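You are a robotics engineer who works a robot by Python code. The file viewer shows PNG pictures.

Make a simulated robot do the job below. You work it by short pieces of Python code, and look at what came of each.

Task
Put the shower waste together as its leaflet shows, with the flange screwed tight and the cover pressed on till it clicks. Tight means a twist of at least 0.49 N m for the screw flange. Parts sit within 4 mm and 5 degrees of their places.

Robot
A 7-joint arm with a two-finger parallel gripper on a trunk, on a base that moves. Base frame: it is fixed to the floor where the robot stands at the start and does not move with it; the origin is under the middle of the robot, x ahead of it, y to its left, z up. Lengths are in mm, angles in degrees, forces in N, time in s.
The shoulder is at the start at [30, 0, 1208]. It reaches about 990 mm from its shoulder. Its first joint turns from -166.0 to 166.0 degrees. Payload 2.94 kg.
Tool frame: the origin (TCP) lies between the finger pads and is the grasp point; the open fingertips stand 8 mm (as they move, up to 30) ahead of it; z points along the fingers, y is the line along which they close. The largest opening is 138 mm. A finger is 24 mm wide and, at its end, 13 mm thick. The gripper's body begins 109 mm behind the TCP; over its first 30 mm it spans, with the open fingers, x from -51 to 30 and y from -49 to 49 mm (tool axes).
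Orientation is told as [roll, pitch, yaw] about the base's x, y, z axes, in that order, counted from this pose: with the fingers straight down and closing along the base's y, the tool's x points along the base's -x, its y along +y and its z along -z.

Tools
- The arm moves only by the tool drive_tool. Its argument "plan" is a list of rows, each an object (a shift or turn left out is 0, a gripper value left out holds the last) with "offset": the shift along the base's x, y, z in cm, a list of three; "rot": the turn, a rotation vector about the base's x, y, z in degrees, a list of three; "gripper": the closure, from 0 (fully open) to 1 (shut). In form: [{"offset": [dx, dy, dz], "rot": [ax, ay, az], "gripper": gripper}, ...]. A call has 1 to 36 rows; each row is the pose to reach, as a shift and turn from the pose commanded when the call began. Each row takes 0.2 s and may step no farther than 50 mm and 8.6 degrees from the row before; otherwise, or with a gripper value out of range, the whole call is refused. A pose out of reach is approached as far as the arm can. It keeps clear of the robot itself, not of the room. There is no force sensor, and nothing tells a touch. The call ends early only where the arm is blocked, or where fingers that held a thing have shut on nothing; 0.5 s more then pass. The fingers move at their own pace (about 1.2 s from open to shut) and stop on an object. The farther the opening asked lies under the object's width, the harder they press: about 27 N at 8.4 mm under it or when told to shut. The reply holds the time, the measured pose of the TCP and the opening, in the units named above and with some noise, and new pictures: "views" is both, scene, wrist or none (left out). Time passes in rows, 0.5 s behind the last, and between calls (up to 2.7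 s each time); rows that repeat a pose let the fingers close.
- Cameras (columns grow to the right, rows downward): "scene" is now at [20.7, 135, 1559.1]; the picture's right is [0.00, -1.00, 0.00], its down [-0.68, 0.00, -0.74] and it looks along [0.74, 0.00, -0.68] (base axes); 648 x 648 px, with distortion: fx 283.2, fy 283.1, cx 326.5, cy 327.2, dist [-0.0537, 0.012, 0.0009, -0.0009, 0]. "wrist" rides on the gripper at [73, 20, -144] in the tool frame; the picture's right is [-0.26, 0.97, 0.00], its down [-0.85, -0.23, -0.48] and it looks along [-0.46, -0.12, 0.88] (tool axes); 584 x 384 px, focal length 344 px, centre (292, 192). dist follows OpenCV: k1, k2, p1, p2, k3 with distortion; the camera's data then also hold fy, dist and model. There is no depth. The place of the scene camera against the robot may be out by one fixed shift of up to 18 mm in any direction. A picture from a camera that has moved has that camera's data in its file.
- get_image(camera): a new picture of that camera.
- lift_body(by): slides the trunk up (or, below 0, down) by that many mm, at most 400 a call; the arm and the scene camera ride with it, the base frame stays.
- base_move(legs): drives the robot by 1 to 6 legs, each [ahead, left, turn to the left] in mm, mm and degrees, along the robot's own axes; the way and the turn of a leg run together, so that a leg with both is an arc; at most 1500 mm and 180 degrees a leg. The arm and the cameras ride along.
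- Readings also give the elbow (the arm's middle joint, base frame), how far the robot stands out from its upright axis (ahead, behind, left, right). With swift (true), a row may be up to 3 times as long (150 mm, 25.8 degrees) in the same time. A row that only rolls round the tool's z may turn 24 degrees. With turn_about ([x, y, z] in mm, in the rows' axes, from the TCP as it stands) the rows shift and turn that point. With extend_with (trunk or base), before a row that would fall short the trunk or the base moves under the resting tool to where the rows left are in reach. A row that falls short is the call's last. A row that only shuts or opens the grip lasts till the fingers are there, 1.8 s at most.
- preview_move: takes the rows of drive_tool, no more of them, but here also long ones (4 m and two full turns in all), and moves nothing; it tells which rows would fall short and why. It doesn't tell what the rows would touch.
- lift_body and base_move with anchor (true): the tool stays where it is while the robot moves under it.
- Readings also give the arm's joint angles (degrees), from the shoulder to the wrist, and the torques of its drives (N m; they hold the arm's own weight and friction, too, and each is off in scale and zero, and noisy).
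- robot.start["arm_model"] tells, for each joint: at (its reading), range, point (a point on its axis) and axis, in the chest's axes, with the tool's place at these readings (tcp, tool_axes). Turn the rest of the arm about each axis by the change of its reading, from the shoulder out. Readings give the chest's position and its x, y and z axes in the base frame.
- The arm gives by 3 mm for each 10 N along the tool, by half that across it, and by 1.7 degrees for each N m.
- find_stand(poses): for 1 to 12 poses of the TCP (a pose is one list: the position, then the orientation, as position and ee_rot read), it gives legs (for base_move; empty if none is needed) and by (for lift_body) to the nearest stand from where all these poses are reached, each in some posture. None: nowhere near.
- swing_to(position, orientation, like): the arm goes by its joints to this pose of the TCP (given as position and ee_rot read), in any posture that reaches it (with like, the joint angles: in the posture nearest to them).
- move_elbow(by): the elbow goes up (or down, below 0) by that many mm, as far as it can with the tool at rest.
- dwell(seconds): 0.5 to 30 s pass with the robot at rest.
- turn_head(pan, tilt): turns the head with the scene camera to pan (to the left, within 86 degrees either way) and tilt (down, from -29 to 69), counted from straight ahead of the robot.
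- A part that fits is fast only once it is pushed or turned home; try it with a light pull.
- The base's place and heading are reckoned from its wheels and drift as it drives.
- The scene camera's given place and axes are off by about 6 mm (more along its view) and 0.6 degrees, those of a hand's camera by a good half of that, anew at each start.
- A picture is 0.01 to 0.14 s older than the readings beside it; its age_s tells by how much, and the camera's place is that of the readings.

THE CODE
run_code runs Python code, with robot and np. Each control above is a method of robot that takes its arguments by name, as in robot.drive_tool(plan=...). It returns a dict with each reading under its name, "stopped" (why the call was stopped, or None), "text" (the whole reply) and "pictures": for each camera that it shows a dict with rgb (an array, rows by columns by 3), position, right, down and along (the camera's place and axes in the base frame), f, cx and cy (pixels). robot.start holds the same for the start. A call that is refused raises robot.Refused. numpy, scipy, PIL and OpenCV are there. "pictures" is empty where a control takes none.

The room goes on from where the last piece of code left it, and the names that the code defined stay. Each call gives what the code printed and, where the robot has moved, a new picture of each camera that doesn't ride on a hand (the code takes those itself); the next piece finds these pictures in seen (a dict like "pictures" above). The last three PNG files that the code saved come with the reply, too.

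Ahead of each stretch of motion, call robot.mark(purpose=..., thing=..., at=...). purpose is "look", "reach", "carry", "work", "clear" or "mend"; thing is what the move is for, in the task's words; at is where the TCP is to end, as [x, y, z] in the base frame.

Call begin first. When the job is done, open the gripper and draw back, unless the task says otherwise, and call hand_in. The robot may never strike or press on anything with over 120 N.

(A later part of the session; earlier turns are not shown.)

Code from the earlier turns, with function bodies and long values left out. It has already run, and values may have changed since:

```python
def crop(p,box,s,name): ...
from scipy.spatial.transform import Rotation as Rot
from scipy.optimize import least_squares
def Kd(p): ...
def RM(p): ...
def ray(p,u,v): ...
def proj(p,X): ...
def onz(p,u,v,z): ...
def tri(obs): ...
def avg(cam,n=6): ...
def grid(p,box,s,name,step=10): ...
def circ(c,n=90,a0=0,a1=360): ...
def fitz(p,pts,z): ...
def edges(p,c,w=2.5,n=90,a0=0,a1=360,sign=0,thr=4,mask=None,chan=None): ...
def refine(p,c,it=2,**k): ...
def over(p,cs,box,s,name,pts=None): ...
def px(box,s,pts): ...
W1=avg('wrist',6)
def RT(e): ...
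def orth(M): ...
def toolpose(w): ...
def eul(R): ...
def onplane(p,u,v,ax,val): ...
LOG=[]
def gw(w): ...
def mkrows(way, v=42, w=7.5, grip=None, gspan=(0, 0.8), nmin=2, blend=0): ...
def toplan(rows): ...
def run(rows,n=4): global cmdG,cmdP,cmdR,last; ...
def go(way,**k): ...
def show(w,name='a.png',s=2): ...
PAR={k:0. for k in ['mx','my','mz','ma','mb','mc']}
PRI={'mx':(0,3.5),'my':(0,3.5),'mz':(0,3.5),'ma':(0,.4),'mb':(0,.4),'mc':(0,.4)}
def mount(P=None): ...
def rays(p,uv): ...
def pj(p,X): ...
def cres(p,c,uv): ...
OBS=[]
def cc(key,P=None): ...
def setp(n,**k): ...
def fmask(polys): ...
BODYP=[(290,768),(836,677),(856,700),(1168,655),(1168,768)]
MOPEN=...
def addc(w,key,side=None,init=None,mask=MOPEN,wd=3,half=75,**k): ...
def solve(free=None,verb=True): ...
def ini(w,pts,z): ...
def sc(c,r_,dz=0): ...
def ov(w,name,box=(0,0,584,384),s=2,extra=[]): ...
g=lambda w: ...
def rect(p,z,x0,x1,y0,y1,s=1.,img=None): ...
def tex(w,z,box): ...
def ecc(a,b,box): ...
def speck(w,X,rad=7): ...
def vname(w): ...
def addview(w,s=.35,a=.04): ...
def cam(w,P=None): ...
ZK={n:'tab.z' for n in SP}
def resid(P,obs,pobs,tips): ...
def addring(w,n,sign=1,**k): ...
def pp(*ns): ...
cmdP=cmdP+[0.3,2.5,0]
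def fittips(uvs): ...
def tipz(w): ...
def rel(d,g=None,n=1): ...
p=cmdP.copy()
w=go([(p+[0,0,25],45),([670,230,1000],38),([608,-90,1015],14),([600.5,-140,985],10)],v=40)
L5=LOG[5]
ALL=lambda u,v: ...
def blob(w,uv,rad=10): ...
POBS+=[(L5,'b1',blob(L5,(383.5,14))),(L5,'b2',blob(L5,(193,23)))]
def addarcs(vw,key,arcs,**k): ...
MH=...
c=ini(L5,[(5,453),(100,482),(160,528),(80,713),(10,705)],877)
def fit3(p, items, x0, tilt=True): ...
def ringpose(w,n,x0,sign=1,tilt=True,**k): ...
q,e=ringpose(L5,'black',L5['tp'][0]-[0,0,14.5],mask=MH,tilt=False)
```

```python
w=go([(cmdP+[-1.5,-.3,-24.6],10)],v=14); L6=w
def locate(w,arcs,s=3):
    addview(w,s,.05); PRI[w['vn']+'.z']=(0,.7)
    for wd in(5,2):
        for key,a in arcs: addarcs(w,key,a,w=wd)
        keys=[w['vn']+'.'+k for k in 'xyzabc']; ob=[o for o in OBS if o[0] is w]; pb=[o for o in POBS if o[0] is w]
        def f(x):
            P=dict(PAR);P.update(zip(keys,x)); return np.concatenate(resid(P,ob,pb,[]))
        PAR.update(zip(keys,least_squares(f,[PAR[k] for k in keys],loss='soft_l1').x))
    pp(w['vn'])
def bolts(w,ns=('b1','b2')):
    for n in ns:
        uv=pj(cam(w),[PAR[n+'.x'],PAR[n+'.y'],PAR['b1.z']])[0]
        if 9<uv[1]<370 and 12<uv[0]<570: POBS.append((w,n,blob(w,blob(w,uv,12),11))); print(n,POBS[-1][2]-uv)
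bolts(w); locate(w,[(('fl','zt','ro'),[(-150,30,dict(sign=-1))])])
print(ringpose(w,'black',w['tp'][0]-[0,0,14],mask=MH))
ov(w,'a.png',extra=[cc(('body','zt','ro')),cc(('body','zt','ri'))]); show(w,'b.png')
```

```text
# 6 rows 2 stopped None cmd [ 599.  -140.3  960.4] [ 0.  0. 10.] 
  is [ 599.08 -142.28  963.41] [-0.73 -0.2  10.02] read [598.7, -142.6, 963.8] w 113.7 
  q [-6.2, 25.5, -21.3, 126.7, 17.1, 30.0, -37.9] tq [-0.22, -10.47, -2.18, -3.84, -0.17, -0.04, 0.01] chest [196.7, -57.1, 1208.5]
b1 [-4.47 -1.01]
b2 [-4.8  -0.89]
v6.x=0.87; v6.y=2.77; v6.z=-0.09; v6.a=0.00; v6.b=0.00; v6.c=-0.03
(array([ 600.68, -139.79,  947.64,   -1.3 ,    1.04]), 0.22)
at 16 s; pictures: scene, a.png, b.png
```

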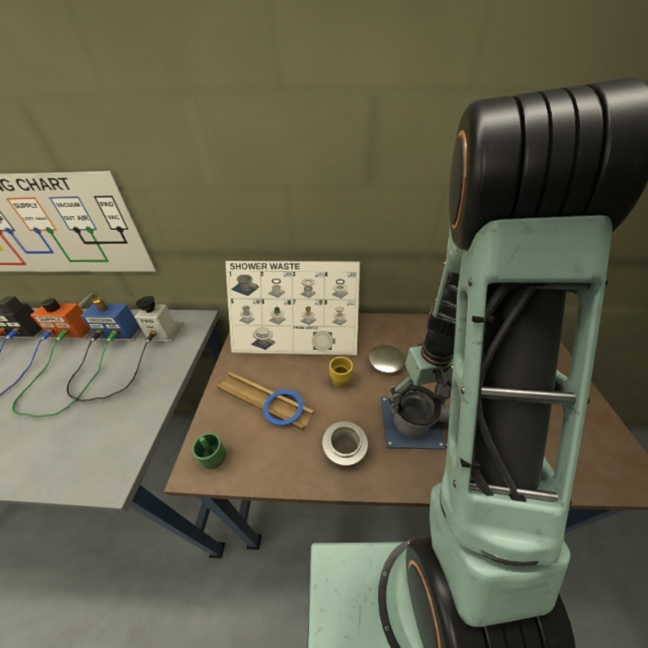

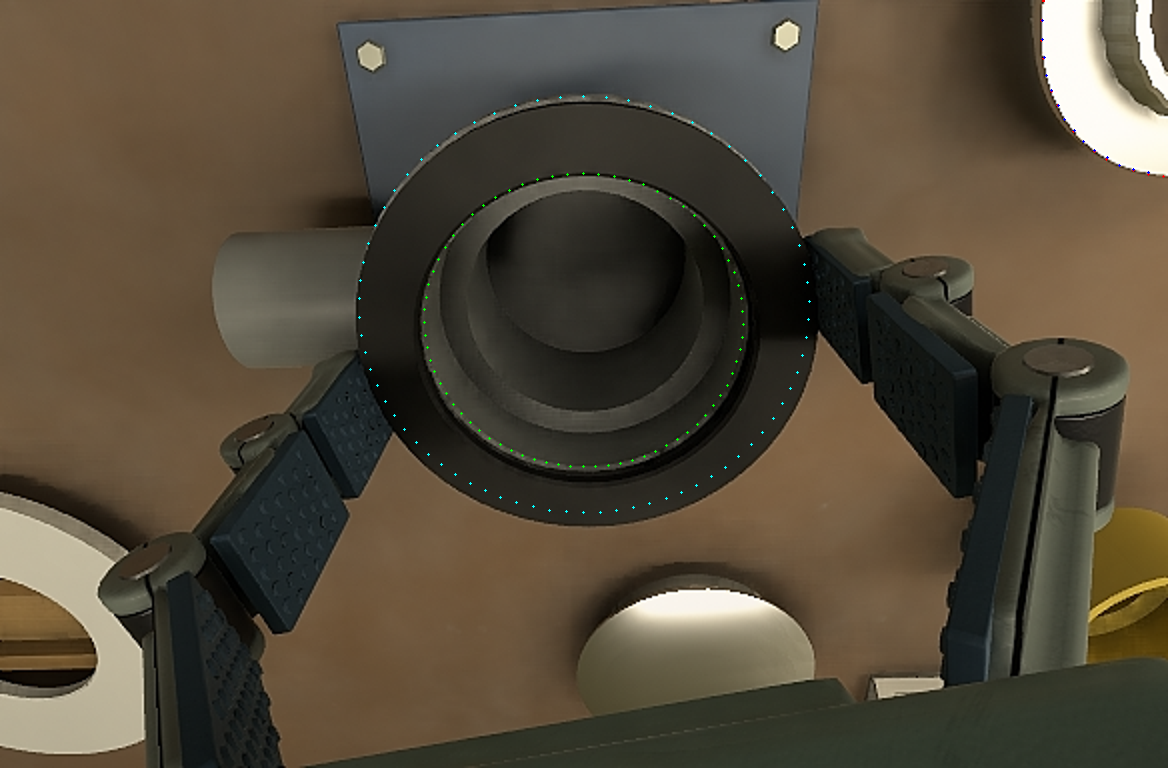

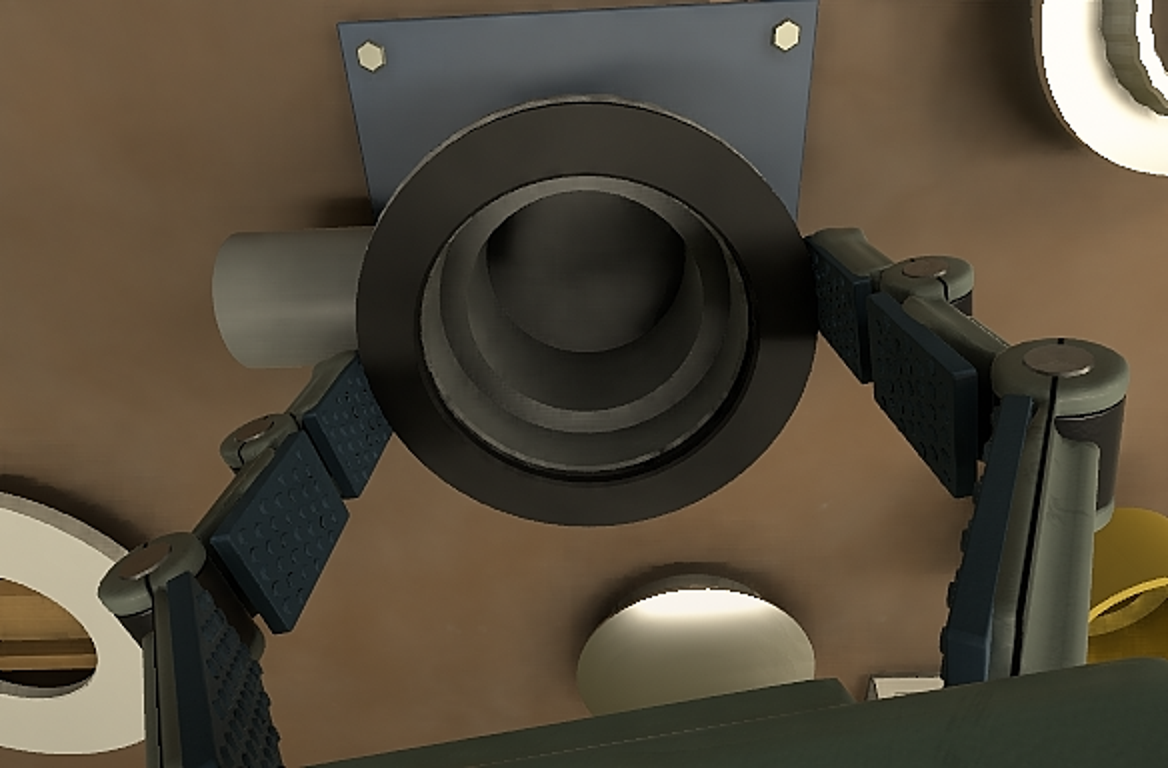

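```python
robot.mark(purpose='clear',thing='black seal ring',at=list(cmdP))
w=run(rel([0,0,0],gw(124),1)); L7=w
bolts(w); locate(w,[(('fl','zt','ro'),[(-150,30,dict(sign=-1))])])
print(ringpose(w,'black',[600.8,-140,945.5],mask=MH),ringpose(w,'black',[600.8,-140,945.5],mask=MH,tilt=False))
ov(w,'a.png',extra=[cc(('body','zt','ro')),cc(('body','zt','ri'))]); show(w,'b.png')
```

```text
# 7 rows 1 stopped None cmd [ 599.  -140.3  960.4] [ 0.  0. 10.] 
  is [ 599.56 -142.26  961.8 ] [-0.16 -0.13 10.03] read [598.1, -143.2, 960.1] w 123.5 
  q [-5.5, 25.7, -20.8, 126.6, 17.5, 30.2, -38.6] tq [-0.13, -11.96, -1.38, -4.37, 0.02, -0.02, -0.04] chest [197.5, -57.3, 1207.7]
b1 [-2.94 -0.07]
b2 [-3.25 -0.  ]
v7.x=0.23; v7.y=1.84; v7.z=-0.43; v7.a=-0.00; v7.b=0.00; v7.c=-0.01
(array([ 600.  , -140.86,  946.89,    0.22,   -0.47]), 0.24) (array([ 599.94, -140.76,  947.28,    0.  ,   -0.  ]), 0.27)
at 17 s; pictures: scene, a.png, b.png
```

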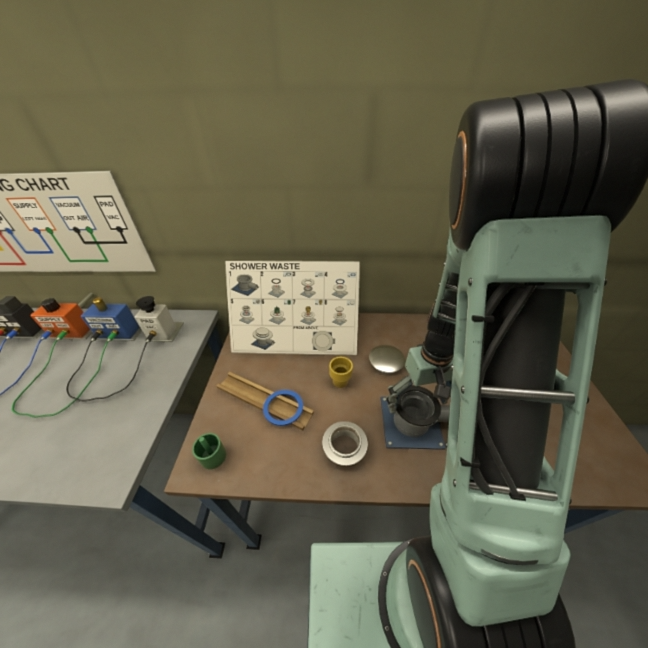

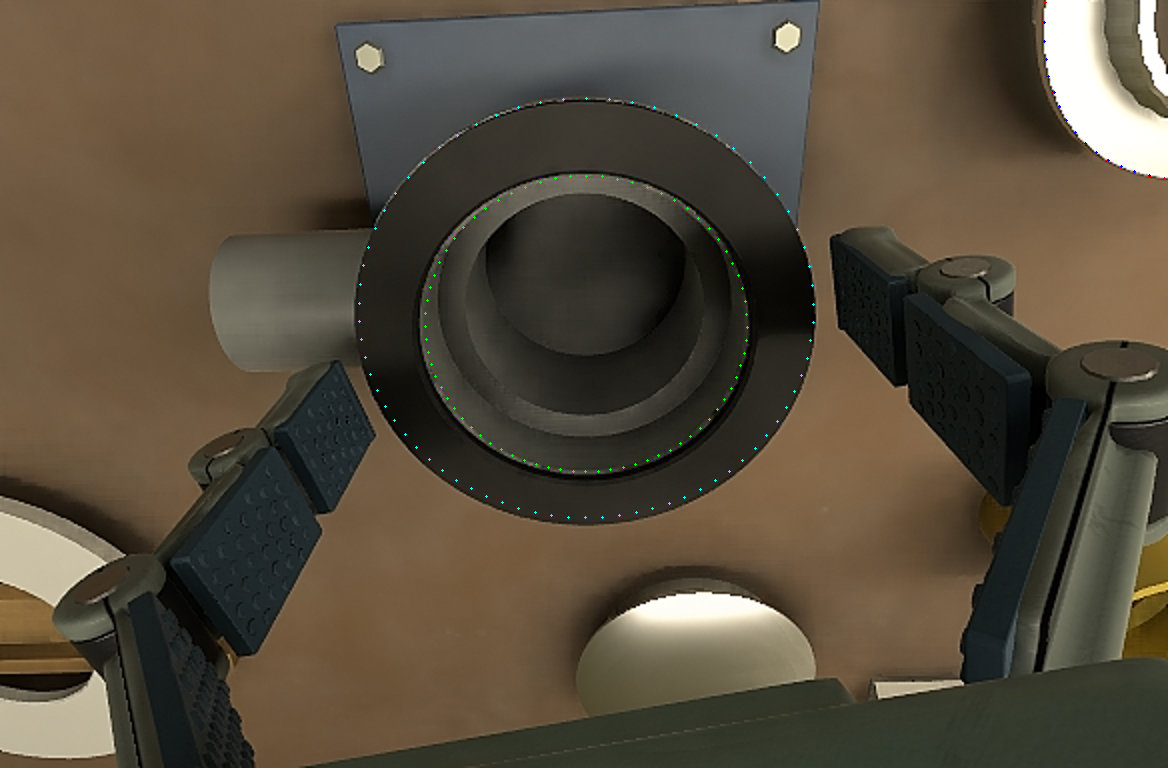

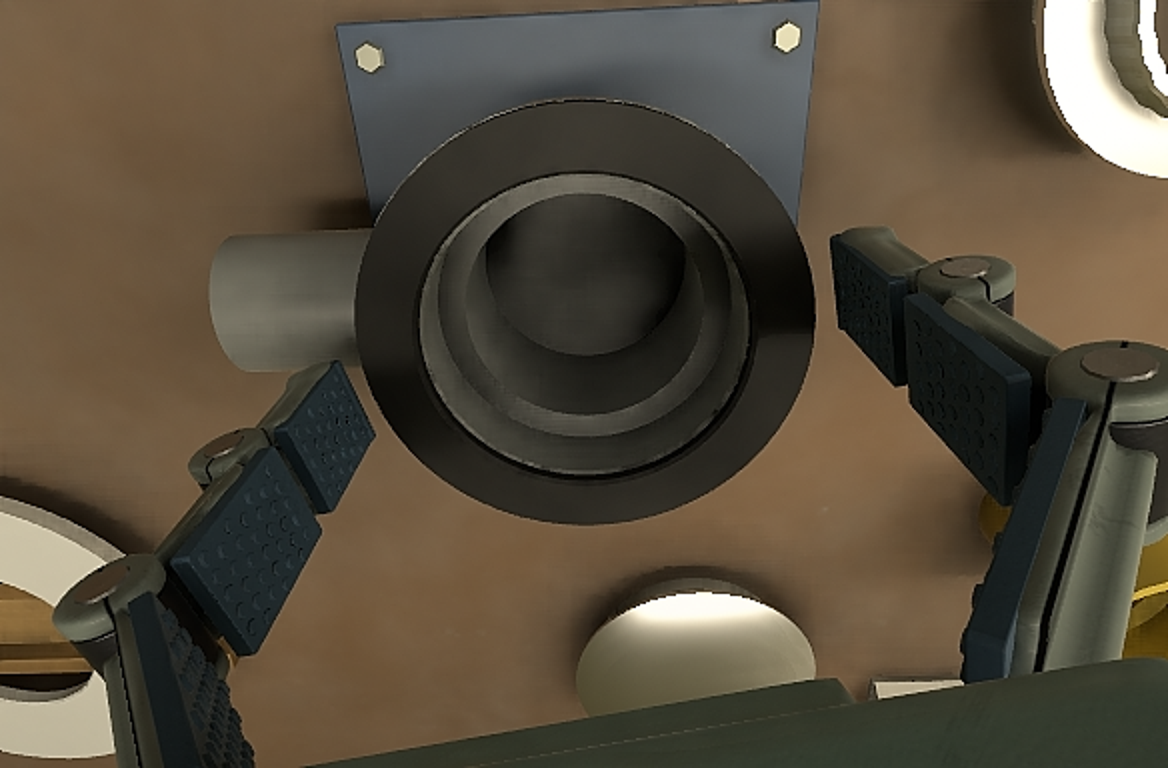

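```python
def cc(key,P=None):
    P=P or PAR; n,z,r_=key; g=lambda k:(ZK[k](P) if callable(ZK.get(k)) else P[ZK.get(k,k)])
    return np.array([g(n+'.x'),g(n+'.y'),g(n+'.'+z),g(n+'.'+r_)])
setp('rb',x=600,y=-140.8); ZK.update({'rb.ro':'black.ro','rb.ri':'black.ri','rb.zb':'body.zt','rb.zt':lambda P:P['body.zt']+P['black.zt']-P['black.zb']})
addc(L7,('rb','zt','ro'),'far',sign=1,mask=MH);addc(L7,('rb','zb','ri'),'far',sign=-1,mask=MH,wd=2);addc(L7,('rb','zt','ri'),'near',sign=-1,mask=MH,half=40,wd=2)
for v in('v0','v1','v2','v3','v5'): PRI[v+'.x']=(0,.7);PRI[v+'.y']=(0,1.2);PRI[v+'.z']=(0,.5)
PRI['black.ro']=(57.05,.12)
robot.mark(purpose='reach',thing='white tray disc',at=[760,-365,903])
p=cmdP.copy()
w=go([(p+[2,-2,32],10),([670,-250,1005],4),([752,-362,955],-2)],grip=gw(62),gspan=(.3,.9)); L8=w; show(w,'b.png')
```

```text
# 8 rows 10 stopped None cmd [ 752. -362.  955.] [ 0.  0. -2.] 
  is [ 750.85 -365.72  956.8 ] [-0.24 -0.1  -1.69] read [750.1, -366.0, 956.5] w 61.4 
  q [16.7, 53.4, -23.2, 74.7, 22.3, 56.2, -42.1] tq [-0.94, -19.92, -3.19, -6.39, -0.01, -0.03, -0.04] chest [198.1, -57.4, 1206.8]
at 19 s; pictures: scene, b.png
```

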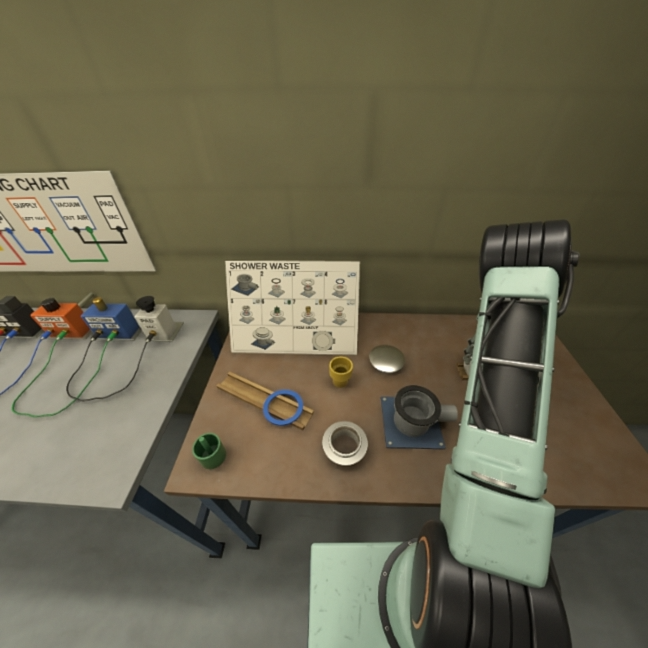

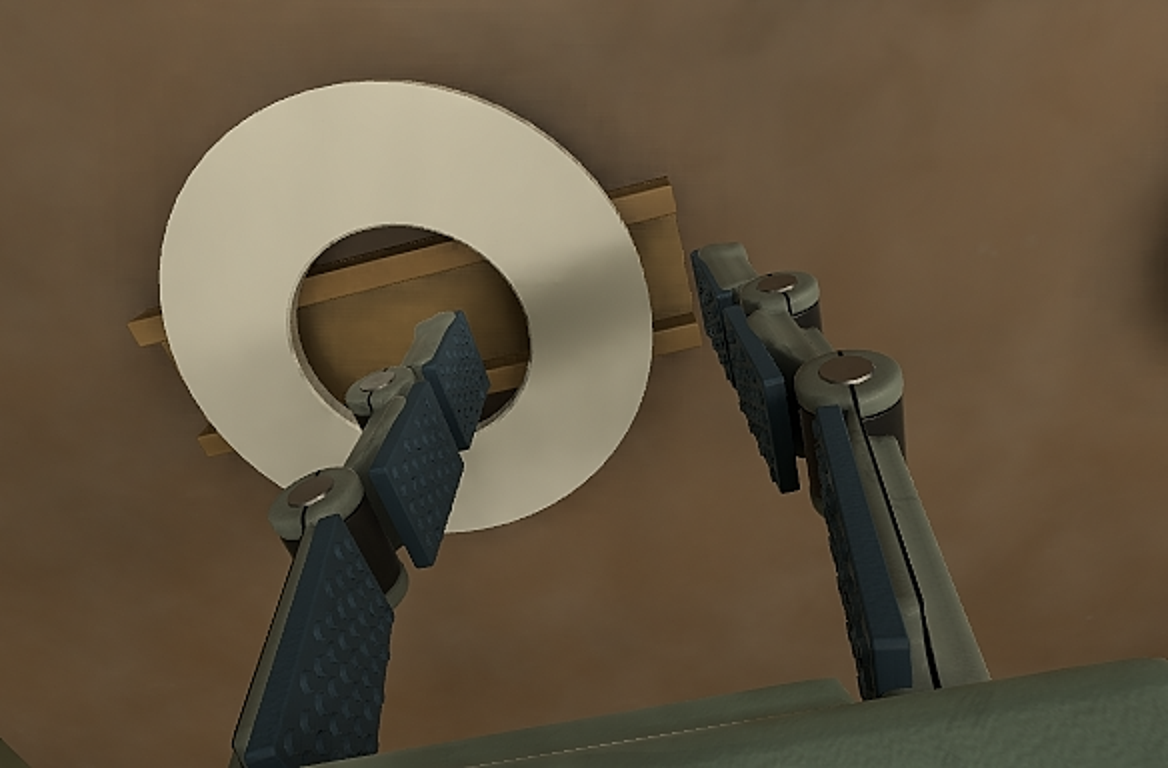

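```python
def addv(w):
    addview(w); v=w['vn']; PRI[v+'.x']=(0,.9);PRI[v+'.y']=(0,1.2);PRI[v+'.z']=(0,.5)
addv(L8)
M60=fmask([[(228,750),(290,550),(268,510),(300,470),(345,465),(360,430),(344,400),(370,370),(405,362),(420,320),(462,308),(492,385),(464,470),(432,568),(408,600),(380,768),(230,768)],[(690,250),(742,240),(760,270),(820,278),(825,350),(905,360),(910,460),(992,685),(860,700),(805,500),(778,492),(700,340)],BODYP])
c=ini(L8,[(160,270),(380,82),(652,320),(460,533),(230,450),(560,150)],879); print(c)
addc(L8,('white','zt','ro'),init=c,mask=M60,sign=-1,side='far',half=110);addc(L8,('white','zt','ri'),'near',init=sc(c,41.3),mask=M60,sign=1,half=90)
addc(L7,('white','zt','ro'),mask=MH,sign=-1,side='far',half=100);addc(L7,('white','zt','ri'),'near',mask=MH,sign=1)
setp('white',zb=PAR['white.zt']-6)
for w_,m in((L5,MH),(L7,MH),(W1,MOPEN)):
    addc(w_,('white','zt','ro'),mask=m,sign=-1,side='far',half=90);addc(w_,('white','zt','ri'),'near',mask=m,sign=1)
    addc(w_,('white','zb','ro'),mask=m,sign=-1,side='near');addc(w_,('white','zb','ri'),'far',mask=m,sign=1)
addc(L8,('white','zb','ri'),'far',init=sc(c,41.3,-6),mask=M60,sign=1)
solve(verb=False);pp('mx','my','mz','ma','mb','mc','black','body','rb','tab','white','fl','v8','v7','v5','v0','v3')
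print(fittips([(231,155),(245,192),(345,125.5),None,(214.5,184),(234.5,224),None,None]),tipz(61.4))
ov(L8,'a.png',(60,25,420,290),3.2)
Fg=(255*(L8['rgb']/255)**.6).astype(np.uint8)
grid(Fg,(190,145,260,235),10,'b.png',5); grid(Fg,(335,115,395,205),10,'c.png',5)
```

```text
[ 761.53 -433.99  879.     85.47]
mx=-3.89; my=-1.80; mz=1.32; ma=-0.02; mb=0.47; mc=-0.26; body.x=600.43; body.y=-141.72; body.zt=943.12; body.ro=57.76; body.ri=41.17; black.x=705.09; black.y=331.98; black.zt=875.53; black.zb=871.73; black.ro=57.39; black.ri=42.19; white.x=760.65; white.y=-429.54; white.zt=880.43; white.ro=84.71; white.ri=42.07; fl.x=529.92; fl.y=41.41; fl.zt=894.51; fl.ro=55.20; v0.x=0.28; v0.y=-2.01; v0.z=-0.45; v0.a=-0.01; v0.b=0.01; v0.c=-0.01; tab.z=857.69; fl.bias=0.08; v3.x=0.50; v3.y=-0.18; v3.z=-0.13; v3.a=-0.00; v3.b=-0.01; v3.c=0.01; v5.x=-1.03; v5.y=0.75; v5.z=0.07; v5.a=0.03; v5.b=-0.00; v5.c=0.01; v7.x=0.39; v7.y=0.74; v7.z=-0.32; v7.a=-0.04; v7.b=-0.00; v7.c=0.01; rb.x=600.33; rb.y=-141.91; v8.x=-0.00; v8.y=3.33; v8.z=-0.25; v8.a=0.01; v8.b=-0.00; v8.c=0.00; white.zb=873.33
(array([62.65, 28.56, -0.12]), array([-0.68,  0.23, -0.58,  0.73,  0.14,  0.55,  1.78, -1.56, -0.86,
        0.5 ])) 29.450735907976778
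at 19 s; pictures: a.png, b.png, c.png
```

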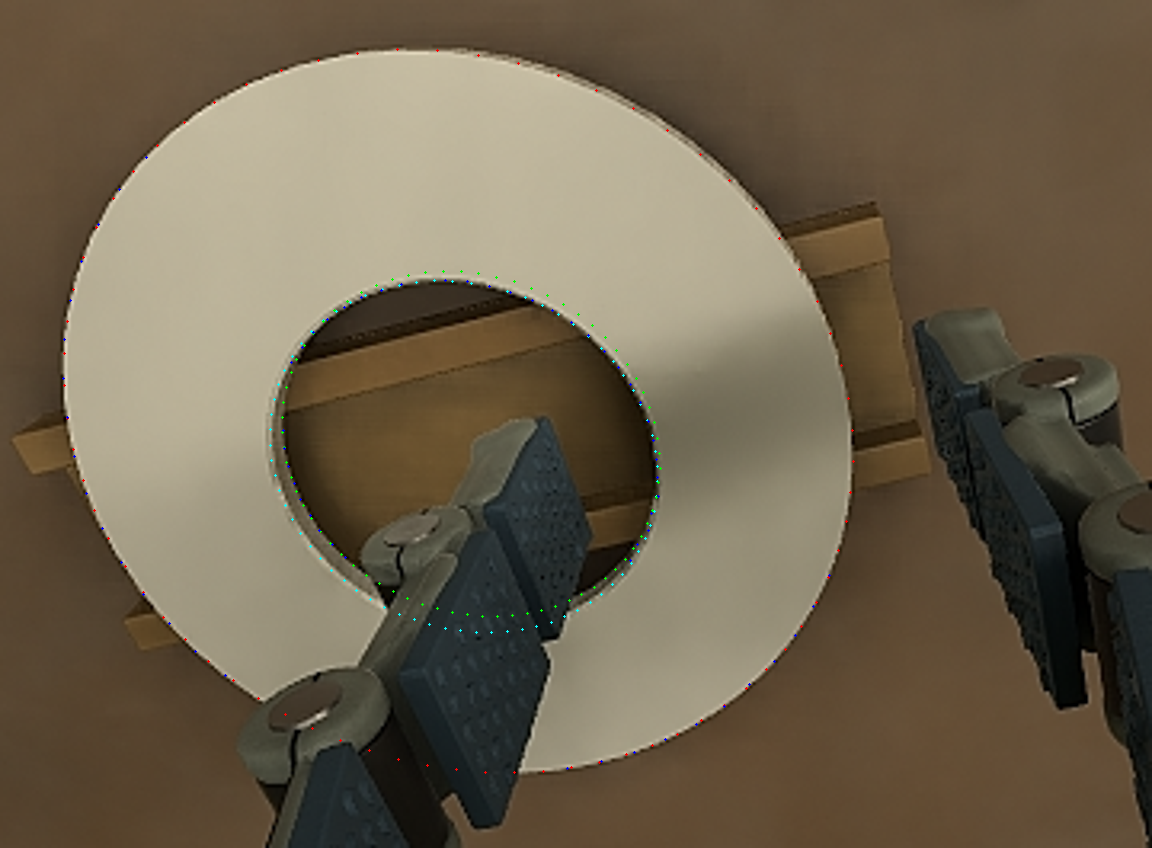

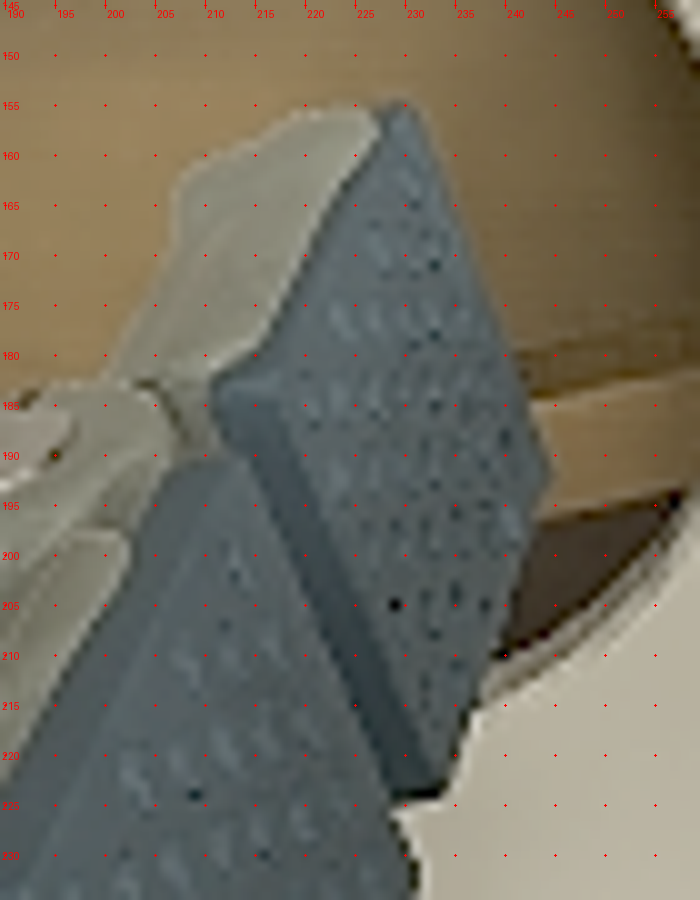

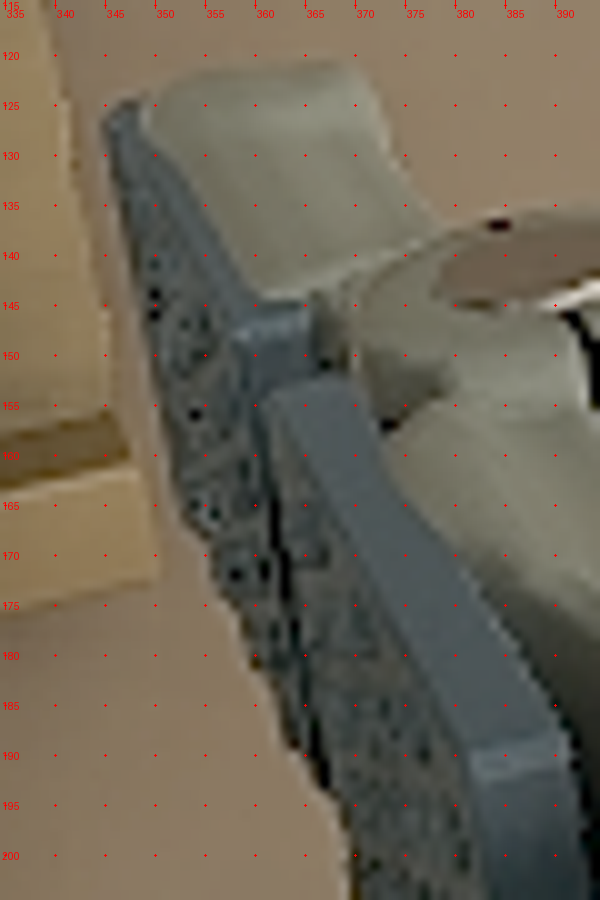

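```python
robot.mark(purpose='reach',thing='white tray disc',at=[763,-367,902])
rows=mkrows([([762.5,-366,925],-2),([763.8,-366.6,900.8],-2)],v=22)
rows+=[(rows[-1][0],rows[-1][1],gw(30))]
w=run(rows); L9=w; show(w)
```

```text
# 9 rows 6 stopped None cmd [ 763.8 -366.6  900.8] [ 0.  0. -2.] 
  is [ 763.5  -369.52  902.65] [-0.15 -0.09 -2.25] read [763.7, -369.1, 901.0] w 44.5 
  q [18.1, 60.4, -21.5, 70.3, 23.2, 53.3, -41.2] tq [-0.61, -20.28, -2.83, -6.1, 0.02, 0.08, -0.03] chest [198.1, -57.4, 1206.8]
at 21 s; pictures: scene, a.png
```

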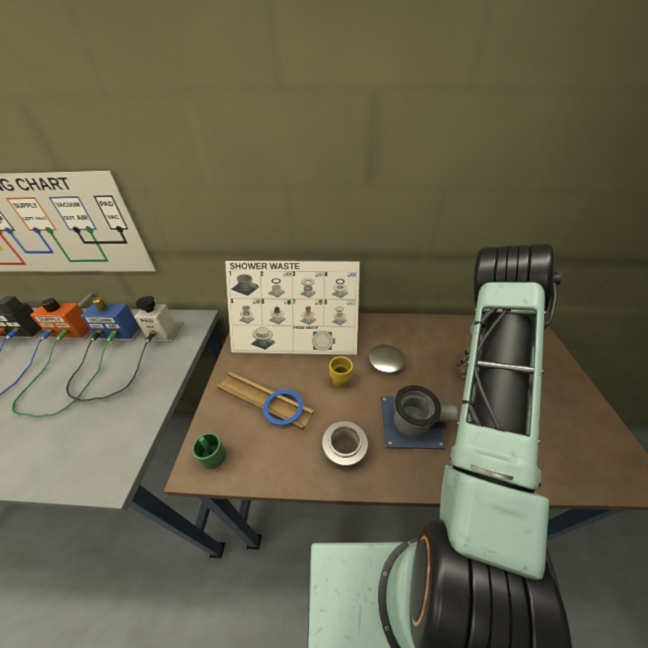

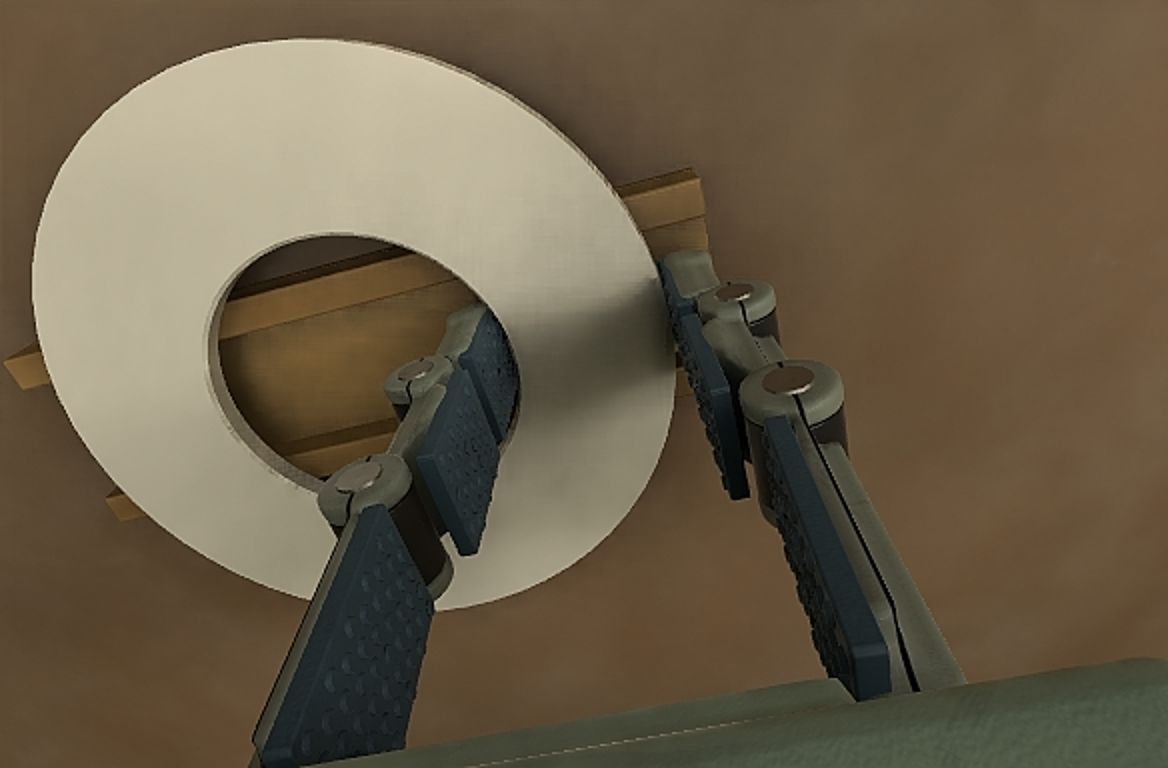

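```python
M45=fmask([[(248,750),(335,535),(315,495),(350,460),(388,452),(398,420),(382,390),(410,358),(440,350),(450,315),(486,300),(522,375),(520,420),(498,460),(478,556),(455,590),(435,610),(408,768),(250,768)],[(655,258),(708,248),(725,278),(775,282),(785,358),(845,370),(850,460),(968,690),(855,705),(760,520),(728,498),(672,345)],BODYP])
def discpose(w,x0,mask,tilt=True,R0_=(0,0),wds=(8,4,2)):
    p=cam(w); t=PAR['white.zb']-PAR['white.zt']; ro,ri=PAR['white.ro'],PAR['white.ri']; q=np.r_[x0,R0_].astype(float)
    for wd in wds:
        R=Rot.from_rotvec([q[3],q[4],0],degrees=True).as_matrix(); M=RM(p)@R
        pl=dict(p,position=R.T@(p['position']-q[:3]),right=M[0],down=M[1],along=M[2])
        az=np.degrees(np.arctan2(-pl['position'][1],-pl['position'][0])); it=[]
        for dz,r_,a,s,h in((0,ro,az,-1,120),(0,ri,az+180,1,60)):
            it.append((dz,r_,edges(pl,[0,0,dz,r_],w=wd,a0=a-h,a1=a+h,n=h//2,sign=s,mask=mask,thr=12)))
        q,e=fit3(p,it,q[:3],tilt)
    return q,e
addv(L9); PAR['v9.y']=3.
addc(L9,('white','zt','ro'),mask=M45,sign=-1,side='far',half=120,wd=5);addc(L9,('white','zt','ri'),'near',mask=M45,sign=1,half=60,wd=5);addc(L9,('white','zb','ri'),'far',mask=M45,sign=1,half=90,wd=4)
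addc(L8,('white','zt','ri'),'near',mask=M60,sign=1,half=60)
solve(verb=False);pp('white','v8','v9','body','tab')
q,e=discpose(L9,cc(('white','zt','ro'))[:3],M45); 
def true(w):
    tp,tR=w['tp']; return tp+([PAR[w['vn']+'.'+k] for k in 'xyz'] if 'vn' in w else 0)
dW=q[:3]-true(L9); print(q,e,dW)
robot.mark(purpose='carry',thing='white tray disc',at=[602.6,-79,977])
w=go([(cmdP+[-3,4,40],-2)],v=20); cam(w); print(discpose(w,true(w)+dW,M45),true(w)+dW); show(w)
```

```text
body.x=600.53; body.y=-142.24; body.zt=942.97; body.ro=57.83; body.ri=41.22; white.x=760.96; white.y=-430.53; white.zt=880.73; white.ro=84.70; white.ri=42.34; tab.z=857.52; v8.x=0.20; v8.y=2.52; v8.z=-0.11; v8.a=0.01; v8.b=-0.00; v8.c=0.00; white.zb=873.17; v9.x=-0.14; v9.y=1.57; v9.z=-0.13; v9.a=0.00; v9.b=-0.01; v9.c=-0.00
[ 761.07 -430.33  880.86   -0.09    0.2 ] 0.22 [ -2.29 -62.38 -21.66]
# 10 rows 4 stopped stopped in row 4: the held thing left the tool; the commanded pose is now the measured one cmd [ 760.8 -362.6  940.8] [ 0.  0. -2.] 
  is [ 760.57 -364.72  940.9 ] [-0.21 -0.04 -2.23] read [759.4, -365.0, 941.1] w 29.6 
  q [17.2, 55.9, -22.2, 72.2, 22.0, 55.9, -40.6] tq [-0.58, -20.07, -3.28, -6.69, -0.1, 0.13, 0.04] chest [198.2, -57.4, 1206.7]
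time_s: 22.6
position: [759.4, -365.0, 941.1]
ee_rot: [-0.2, 0.1, -2.2]
gripper_width: 29.6
joint angles: [17.2, 55.9, -22.2, 72.2, 22.0, 55.9, -40.6]
joint torques: [-0.58, -20.07, -3.28, -6.69, -0.1, 0.13, 0.04]
elbow: [527.3, -162.1, 1382.6]
joints allow a turn about the tool's z of: [230.0, -170.0]
trunk travel left (down, up): [-427.0, 26.0]
robot x, y, heading: [197.6, -55.7, -0.3]
stands out: [615.0, 283.0, 283.0, 358.0]
chest position: [198.2, -57.4, 1206.7]
chest axes: [[1.0, -0.0011, -0.0001], [0.0011, 1.0, 0.0], [0.0001, 0.0, 1.0]]
head pan, tilt: [0.0, 42.7]
stopped in row 4: the held thing left the tool; the commanded pose is now the measured one
(array([ 766.7 , -422.6 ,  894.39,   31.37,   26.73]), 0.94) [ 758.28 -427.1   919.24]
at 23 s; pictures: scene, a.png
```

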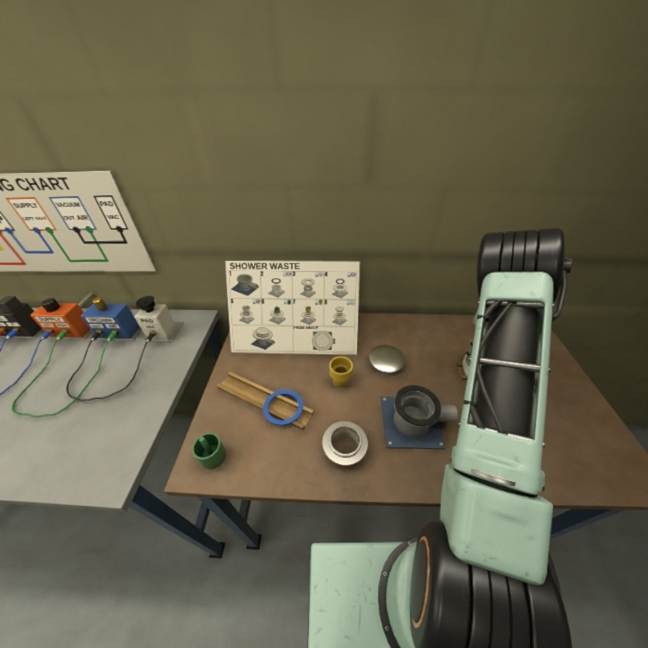

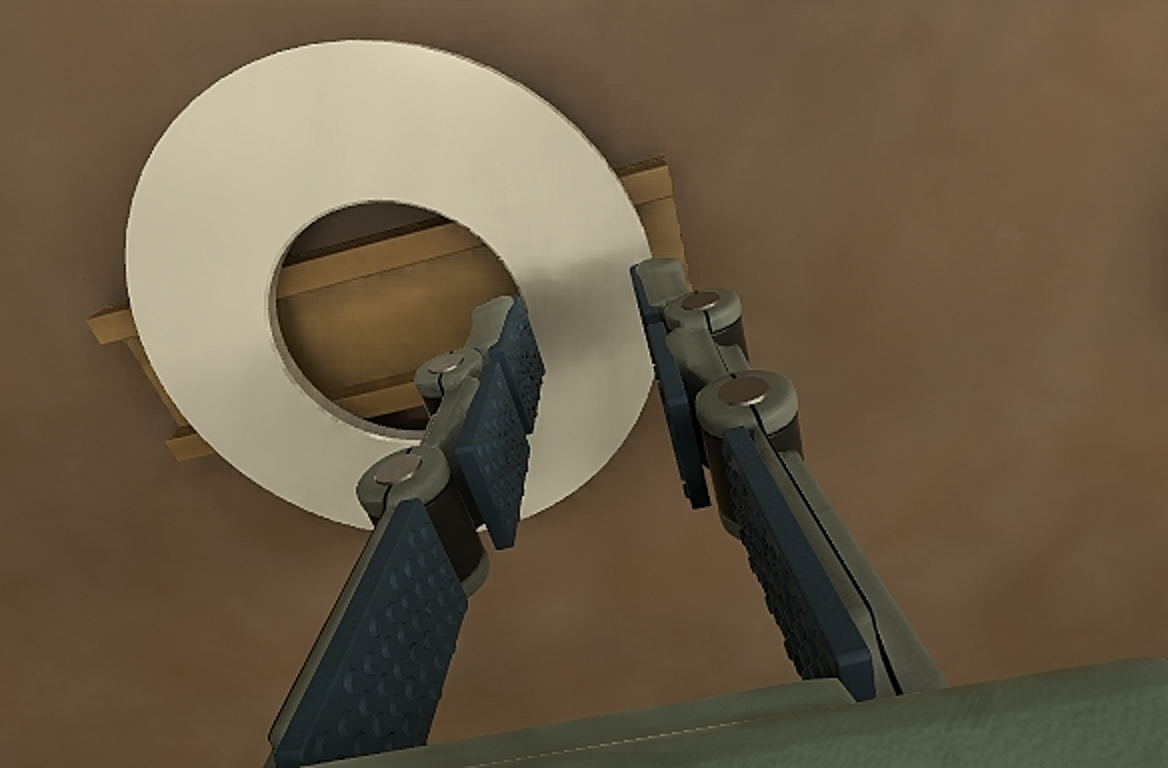

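```python
L10=LOG[10]; addv(L10); PAR['v10.y']=1.6
M30=fmask([[(268,740),(372,525),(354,485),(385,452),(420,445),(428,410),(412,380),(440,350),(468,342),(478,305),(520,292),(548,370),(532,440),(516,550),(490,570),(468,600),(440,768),(270,768)],[(628,266),(680,255),(695,287),(742,292),(750,368),(800,380),(805,460),(945,690),(865,705),(720,520),(685,508),(640,325)],BODYP])
c=ini(L10,[(126,250),(360,40),(640,220),(600,470),(240,480),(330,523)],880.7)
print(discpose(L10,c[:3],M30))
for w_,pts in((L8,[(127,323),(138,347),(209,457),(677,211)]),(L9,[(4,360),(23,390),(121,521),(706,212)]),(L10,[(86,319),(99,345),(178,461),(675,195)])):
    print(np.array([onz(cam(w_),u/2-.25,v/2-.25,872.5)[:2] for u,v in pts]).ravel())
g=lambda w:(255*(w['rgb']/255)**.6).astype(np.uint8)
grid(g(L9),(185,135,275,245),9,'a.png',5); grid(g(L9),(305,75,400,205),8,'b.png',5)
print(tri([(cam(L8),668/2-.25,177/2-.25),(cam(L9),693/2-.25,169/2-.25),(cam(W1),612/2-.25,484/2-.25)]))
grid(g(W1),(185,220,325,315),8,'c.png',5)
```

```text
(array([ 759.44, -426.21,  879.84,   -0.05,    0.24]), 0.19)
[ 727.28 -528.08  736.68 -529.8   786.84 -530.68  744.29 -330.07]
[ 726.88 -527.68  736.54 -528.95  786.05 -530.65  744.22 -330.46]
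[ 726.84 -526.95  736.28 -528.65  785.65 -529.63  744.75 -330.11]
(array([ 735.07, -330.65,  861.82]), [array([-1.2,  0.1]), array([-0.8, -0.5]), array([0.7, 0.1])])
at 23 s; pictures: a.png, b.png, c.png
```

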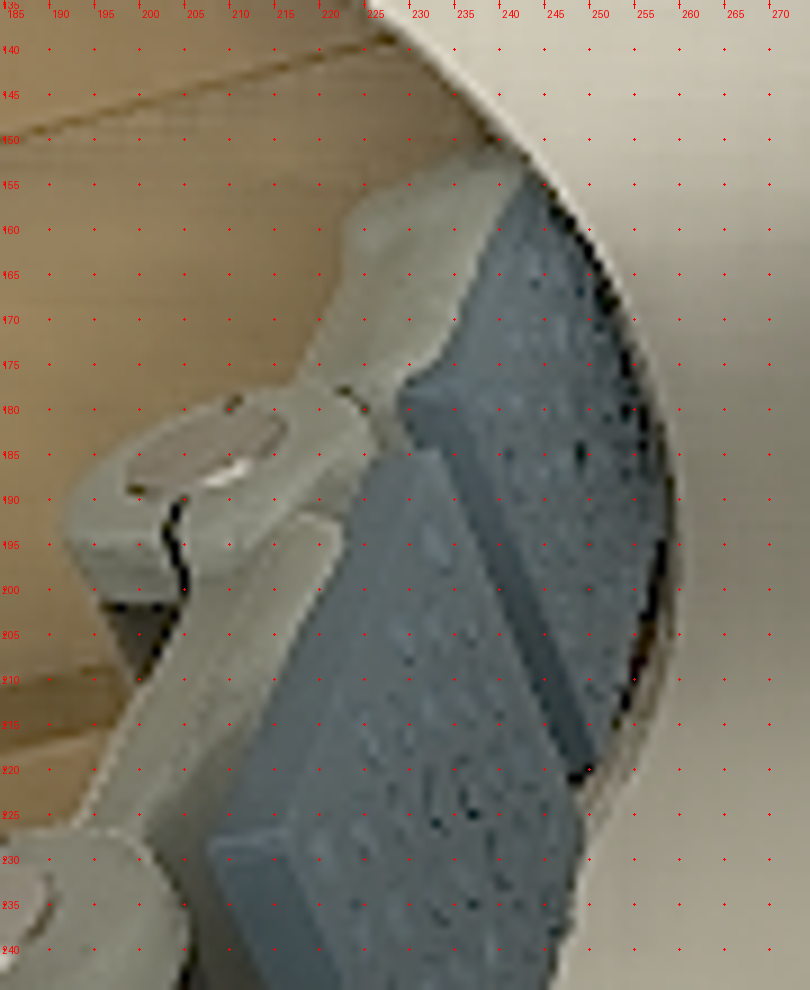

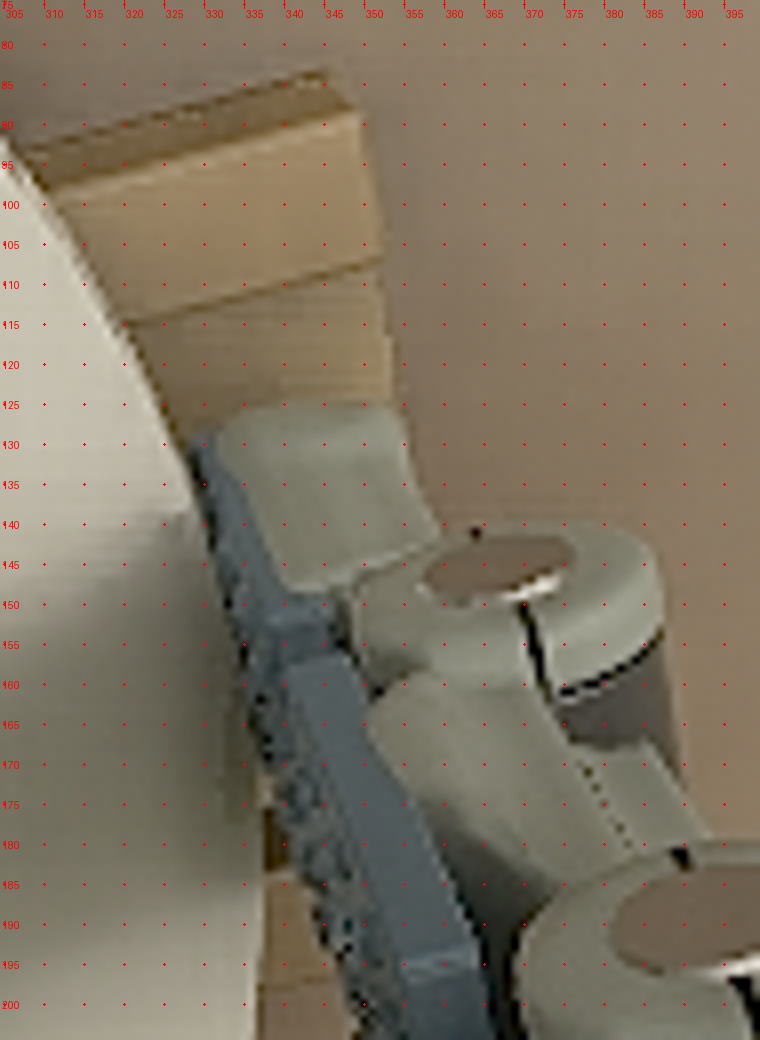

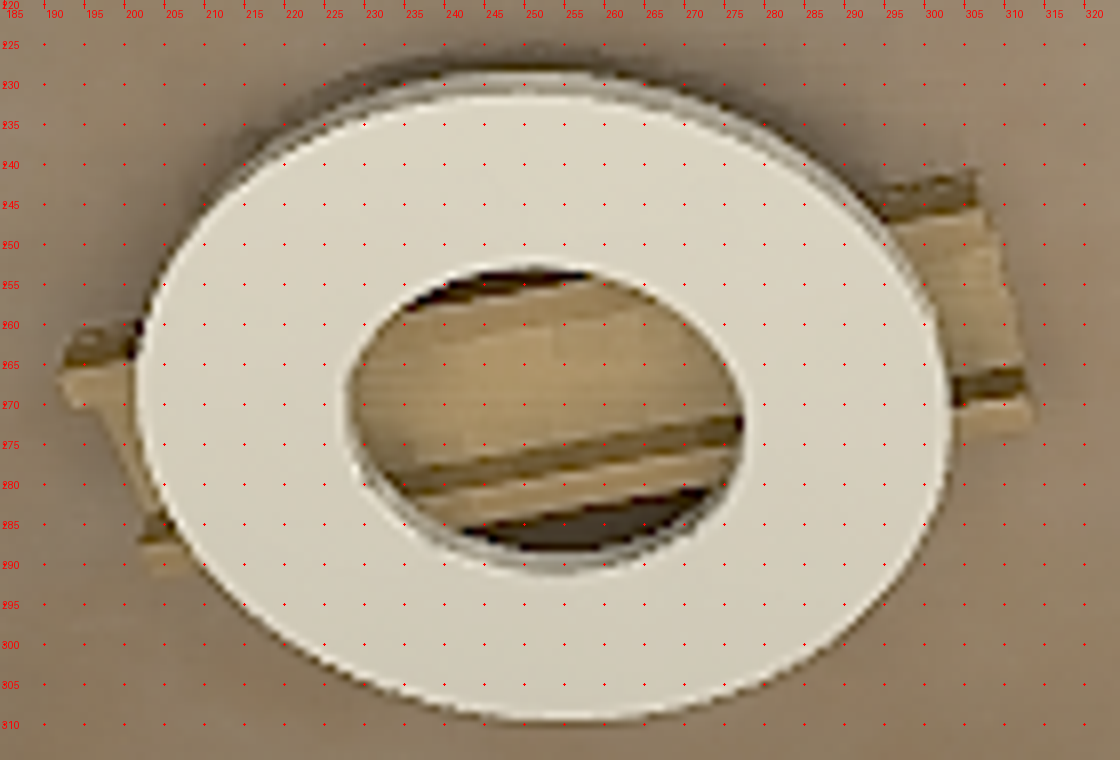

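```python
cmdP,cmdR=L10['tp'][0].copy(),L10['tp'][1].copy()
robot.mark(purpose='mend',thing='white tray disc',at=[759.4,-427,898.5])
rows=mkrows([([759.6,-422,930],-2),([759.4,-427.3,898.5],-2)],v=26,grip=gw(44))
rows+=[(rows[-1][0],rows[-1][1],gw(66))]
w=run(rows); L11=w; show(w)
```

```text
# 11 rows 7 stopped None cmd [ 759.4 -427.3  898.5] [ 0.  0. -2.] 
  is [ 761.1  -426.73  899.02] [-0.02  0.21 -2.16] read [758.8, -427.0, 898.9] w 66.2 
  q [24.7, 65.4, -20.7, 59.9, 22.0, 58.4, -43.5] tq [-0.67, -22.75, -3.13, -6.86, -0.07, -0.02, 0.01] chest [198.3, -57.5, 1206.7]
at 25 s; pictures: scene, a.png
```

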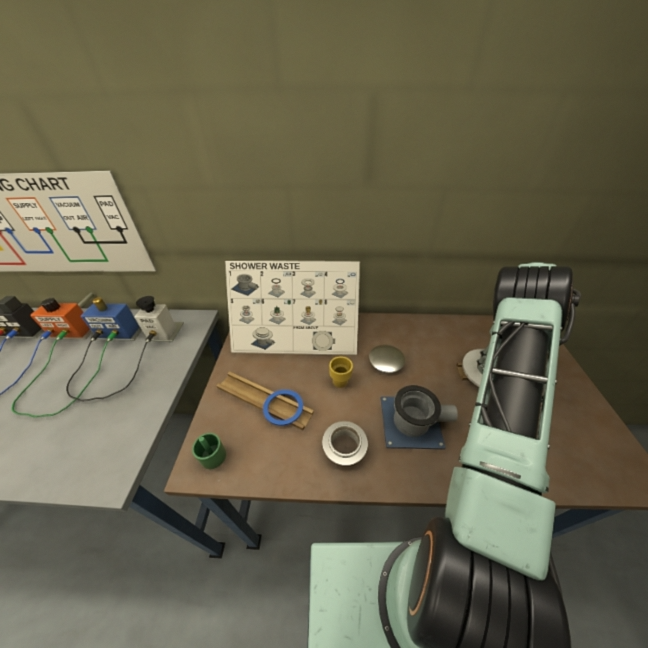

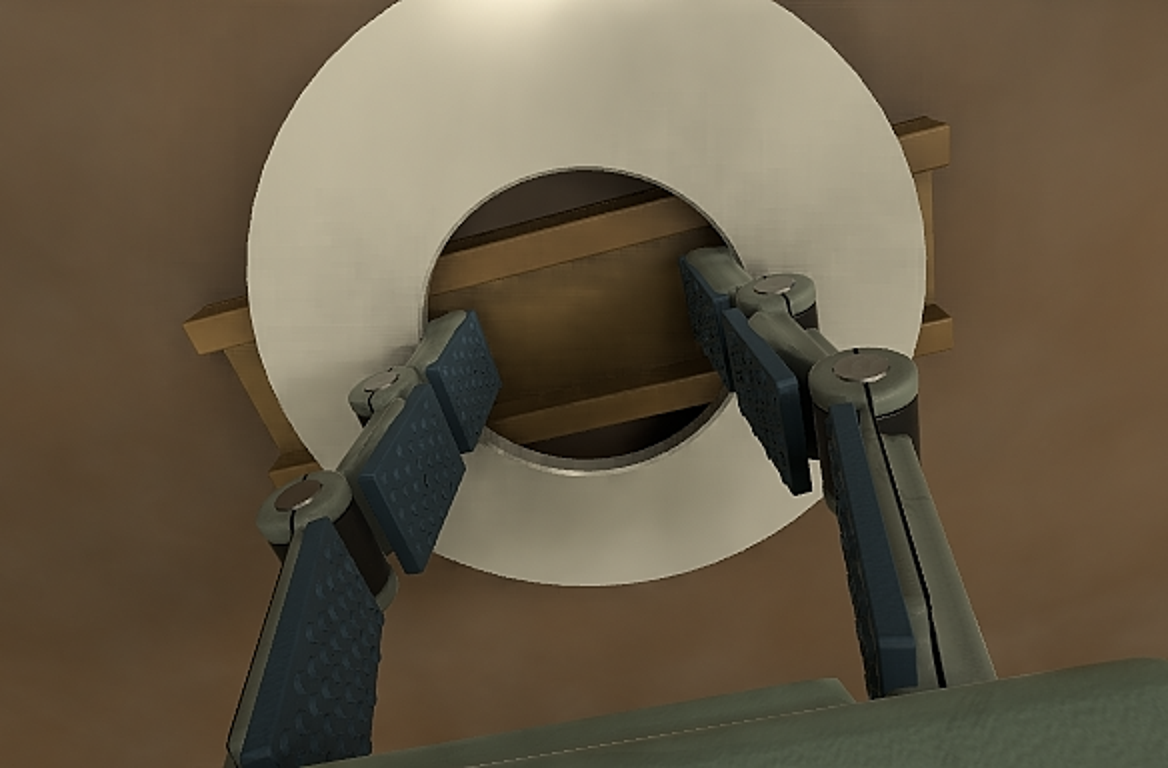

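```python
T=cam(None)
for name,pts in (('L9 left',[(233,177.5,1),(250.3,220.5,-1),(216.5,227,1),(233.5,184.5,1),(244,154.5,1)]),('L9 right',[(327.5,129,1),(335.5,150,1),(355,194.5,1)]),('L8 left',[(230.7,154.7,1),(245,192,-1),(216.5,182.5,1),(234,223.5,-1)]),('L8 right',[(344.5,126,1),(358,147.5,1),(381,190,1)])):
    print(name,[onplane(T,u,v,0,11.7*s)[1:].round(1).tolist() for u,v,s in pts])
grid(g(L11),(165,70,420,250),4.6,'a.png',10)
A=np.hstack([g(x)[110:300,130:300] for x in(L8,L9,L10,L11)]);B=np.hstack([g(x)[110:300,300:470] for x in(L8,L9,L10,L11)])
crop(np.vstack([A,B]),(0,0,680,380),2.6,'b.png')
print([(i,l['rd']['time_s']) for i,l in enumerate(LOG)])
```

```text
L9 left [[-24.8, -2.2], [-24.1, -3.3], [-24.4, -42.3], [-23.3, -9.9], [-23.1, 24.5]]
L9 right [[22.0, 31.1], [22.8, 0.5], [24.8, -41.7]]
L8 left [[-31.2, 29.4], [-31.0, 29.1], [-32.6, -3.3], [-32.5, -2.6]]
L8 right [[30.8, 29.1], [32.4, -2.9], [33.3, -42.6]]
[(0, 4.6), (1, 7.0), (2, 8.9), (3, 10.5), (4, 11.8), (5, 15.6), (6, 16.4), (7, 16.9), (8, 19.4), (9, 21.3), (10, 22.6), (11, 24.6)]
at 25 s; pictures: a.png, b.png
```

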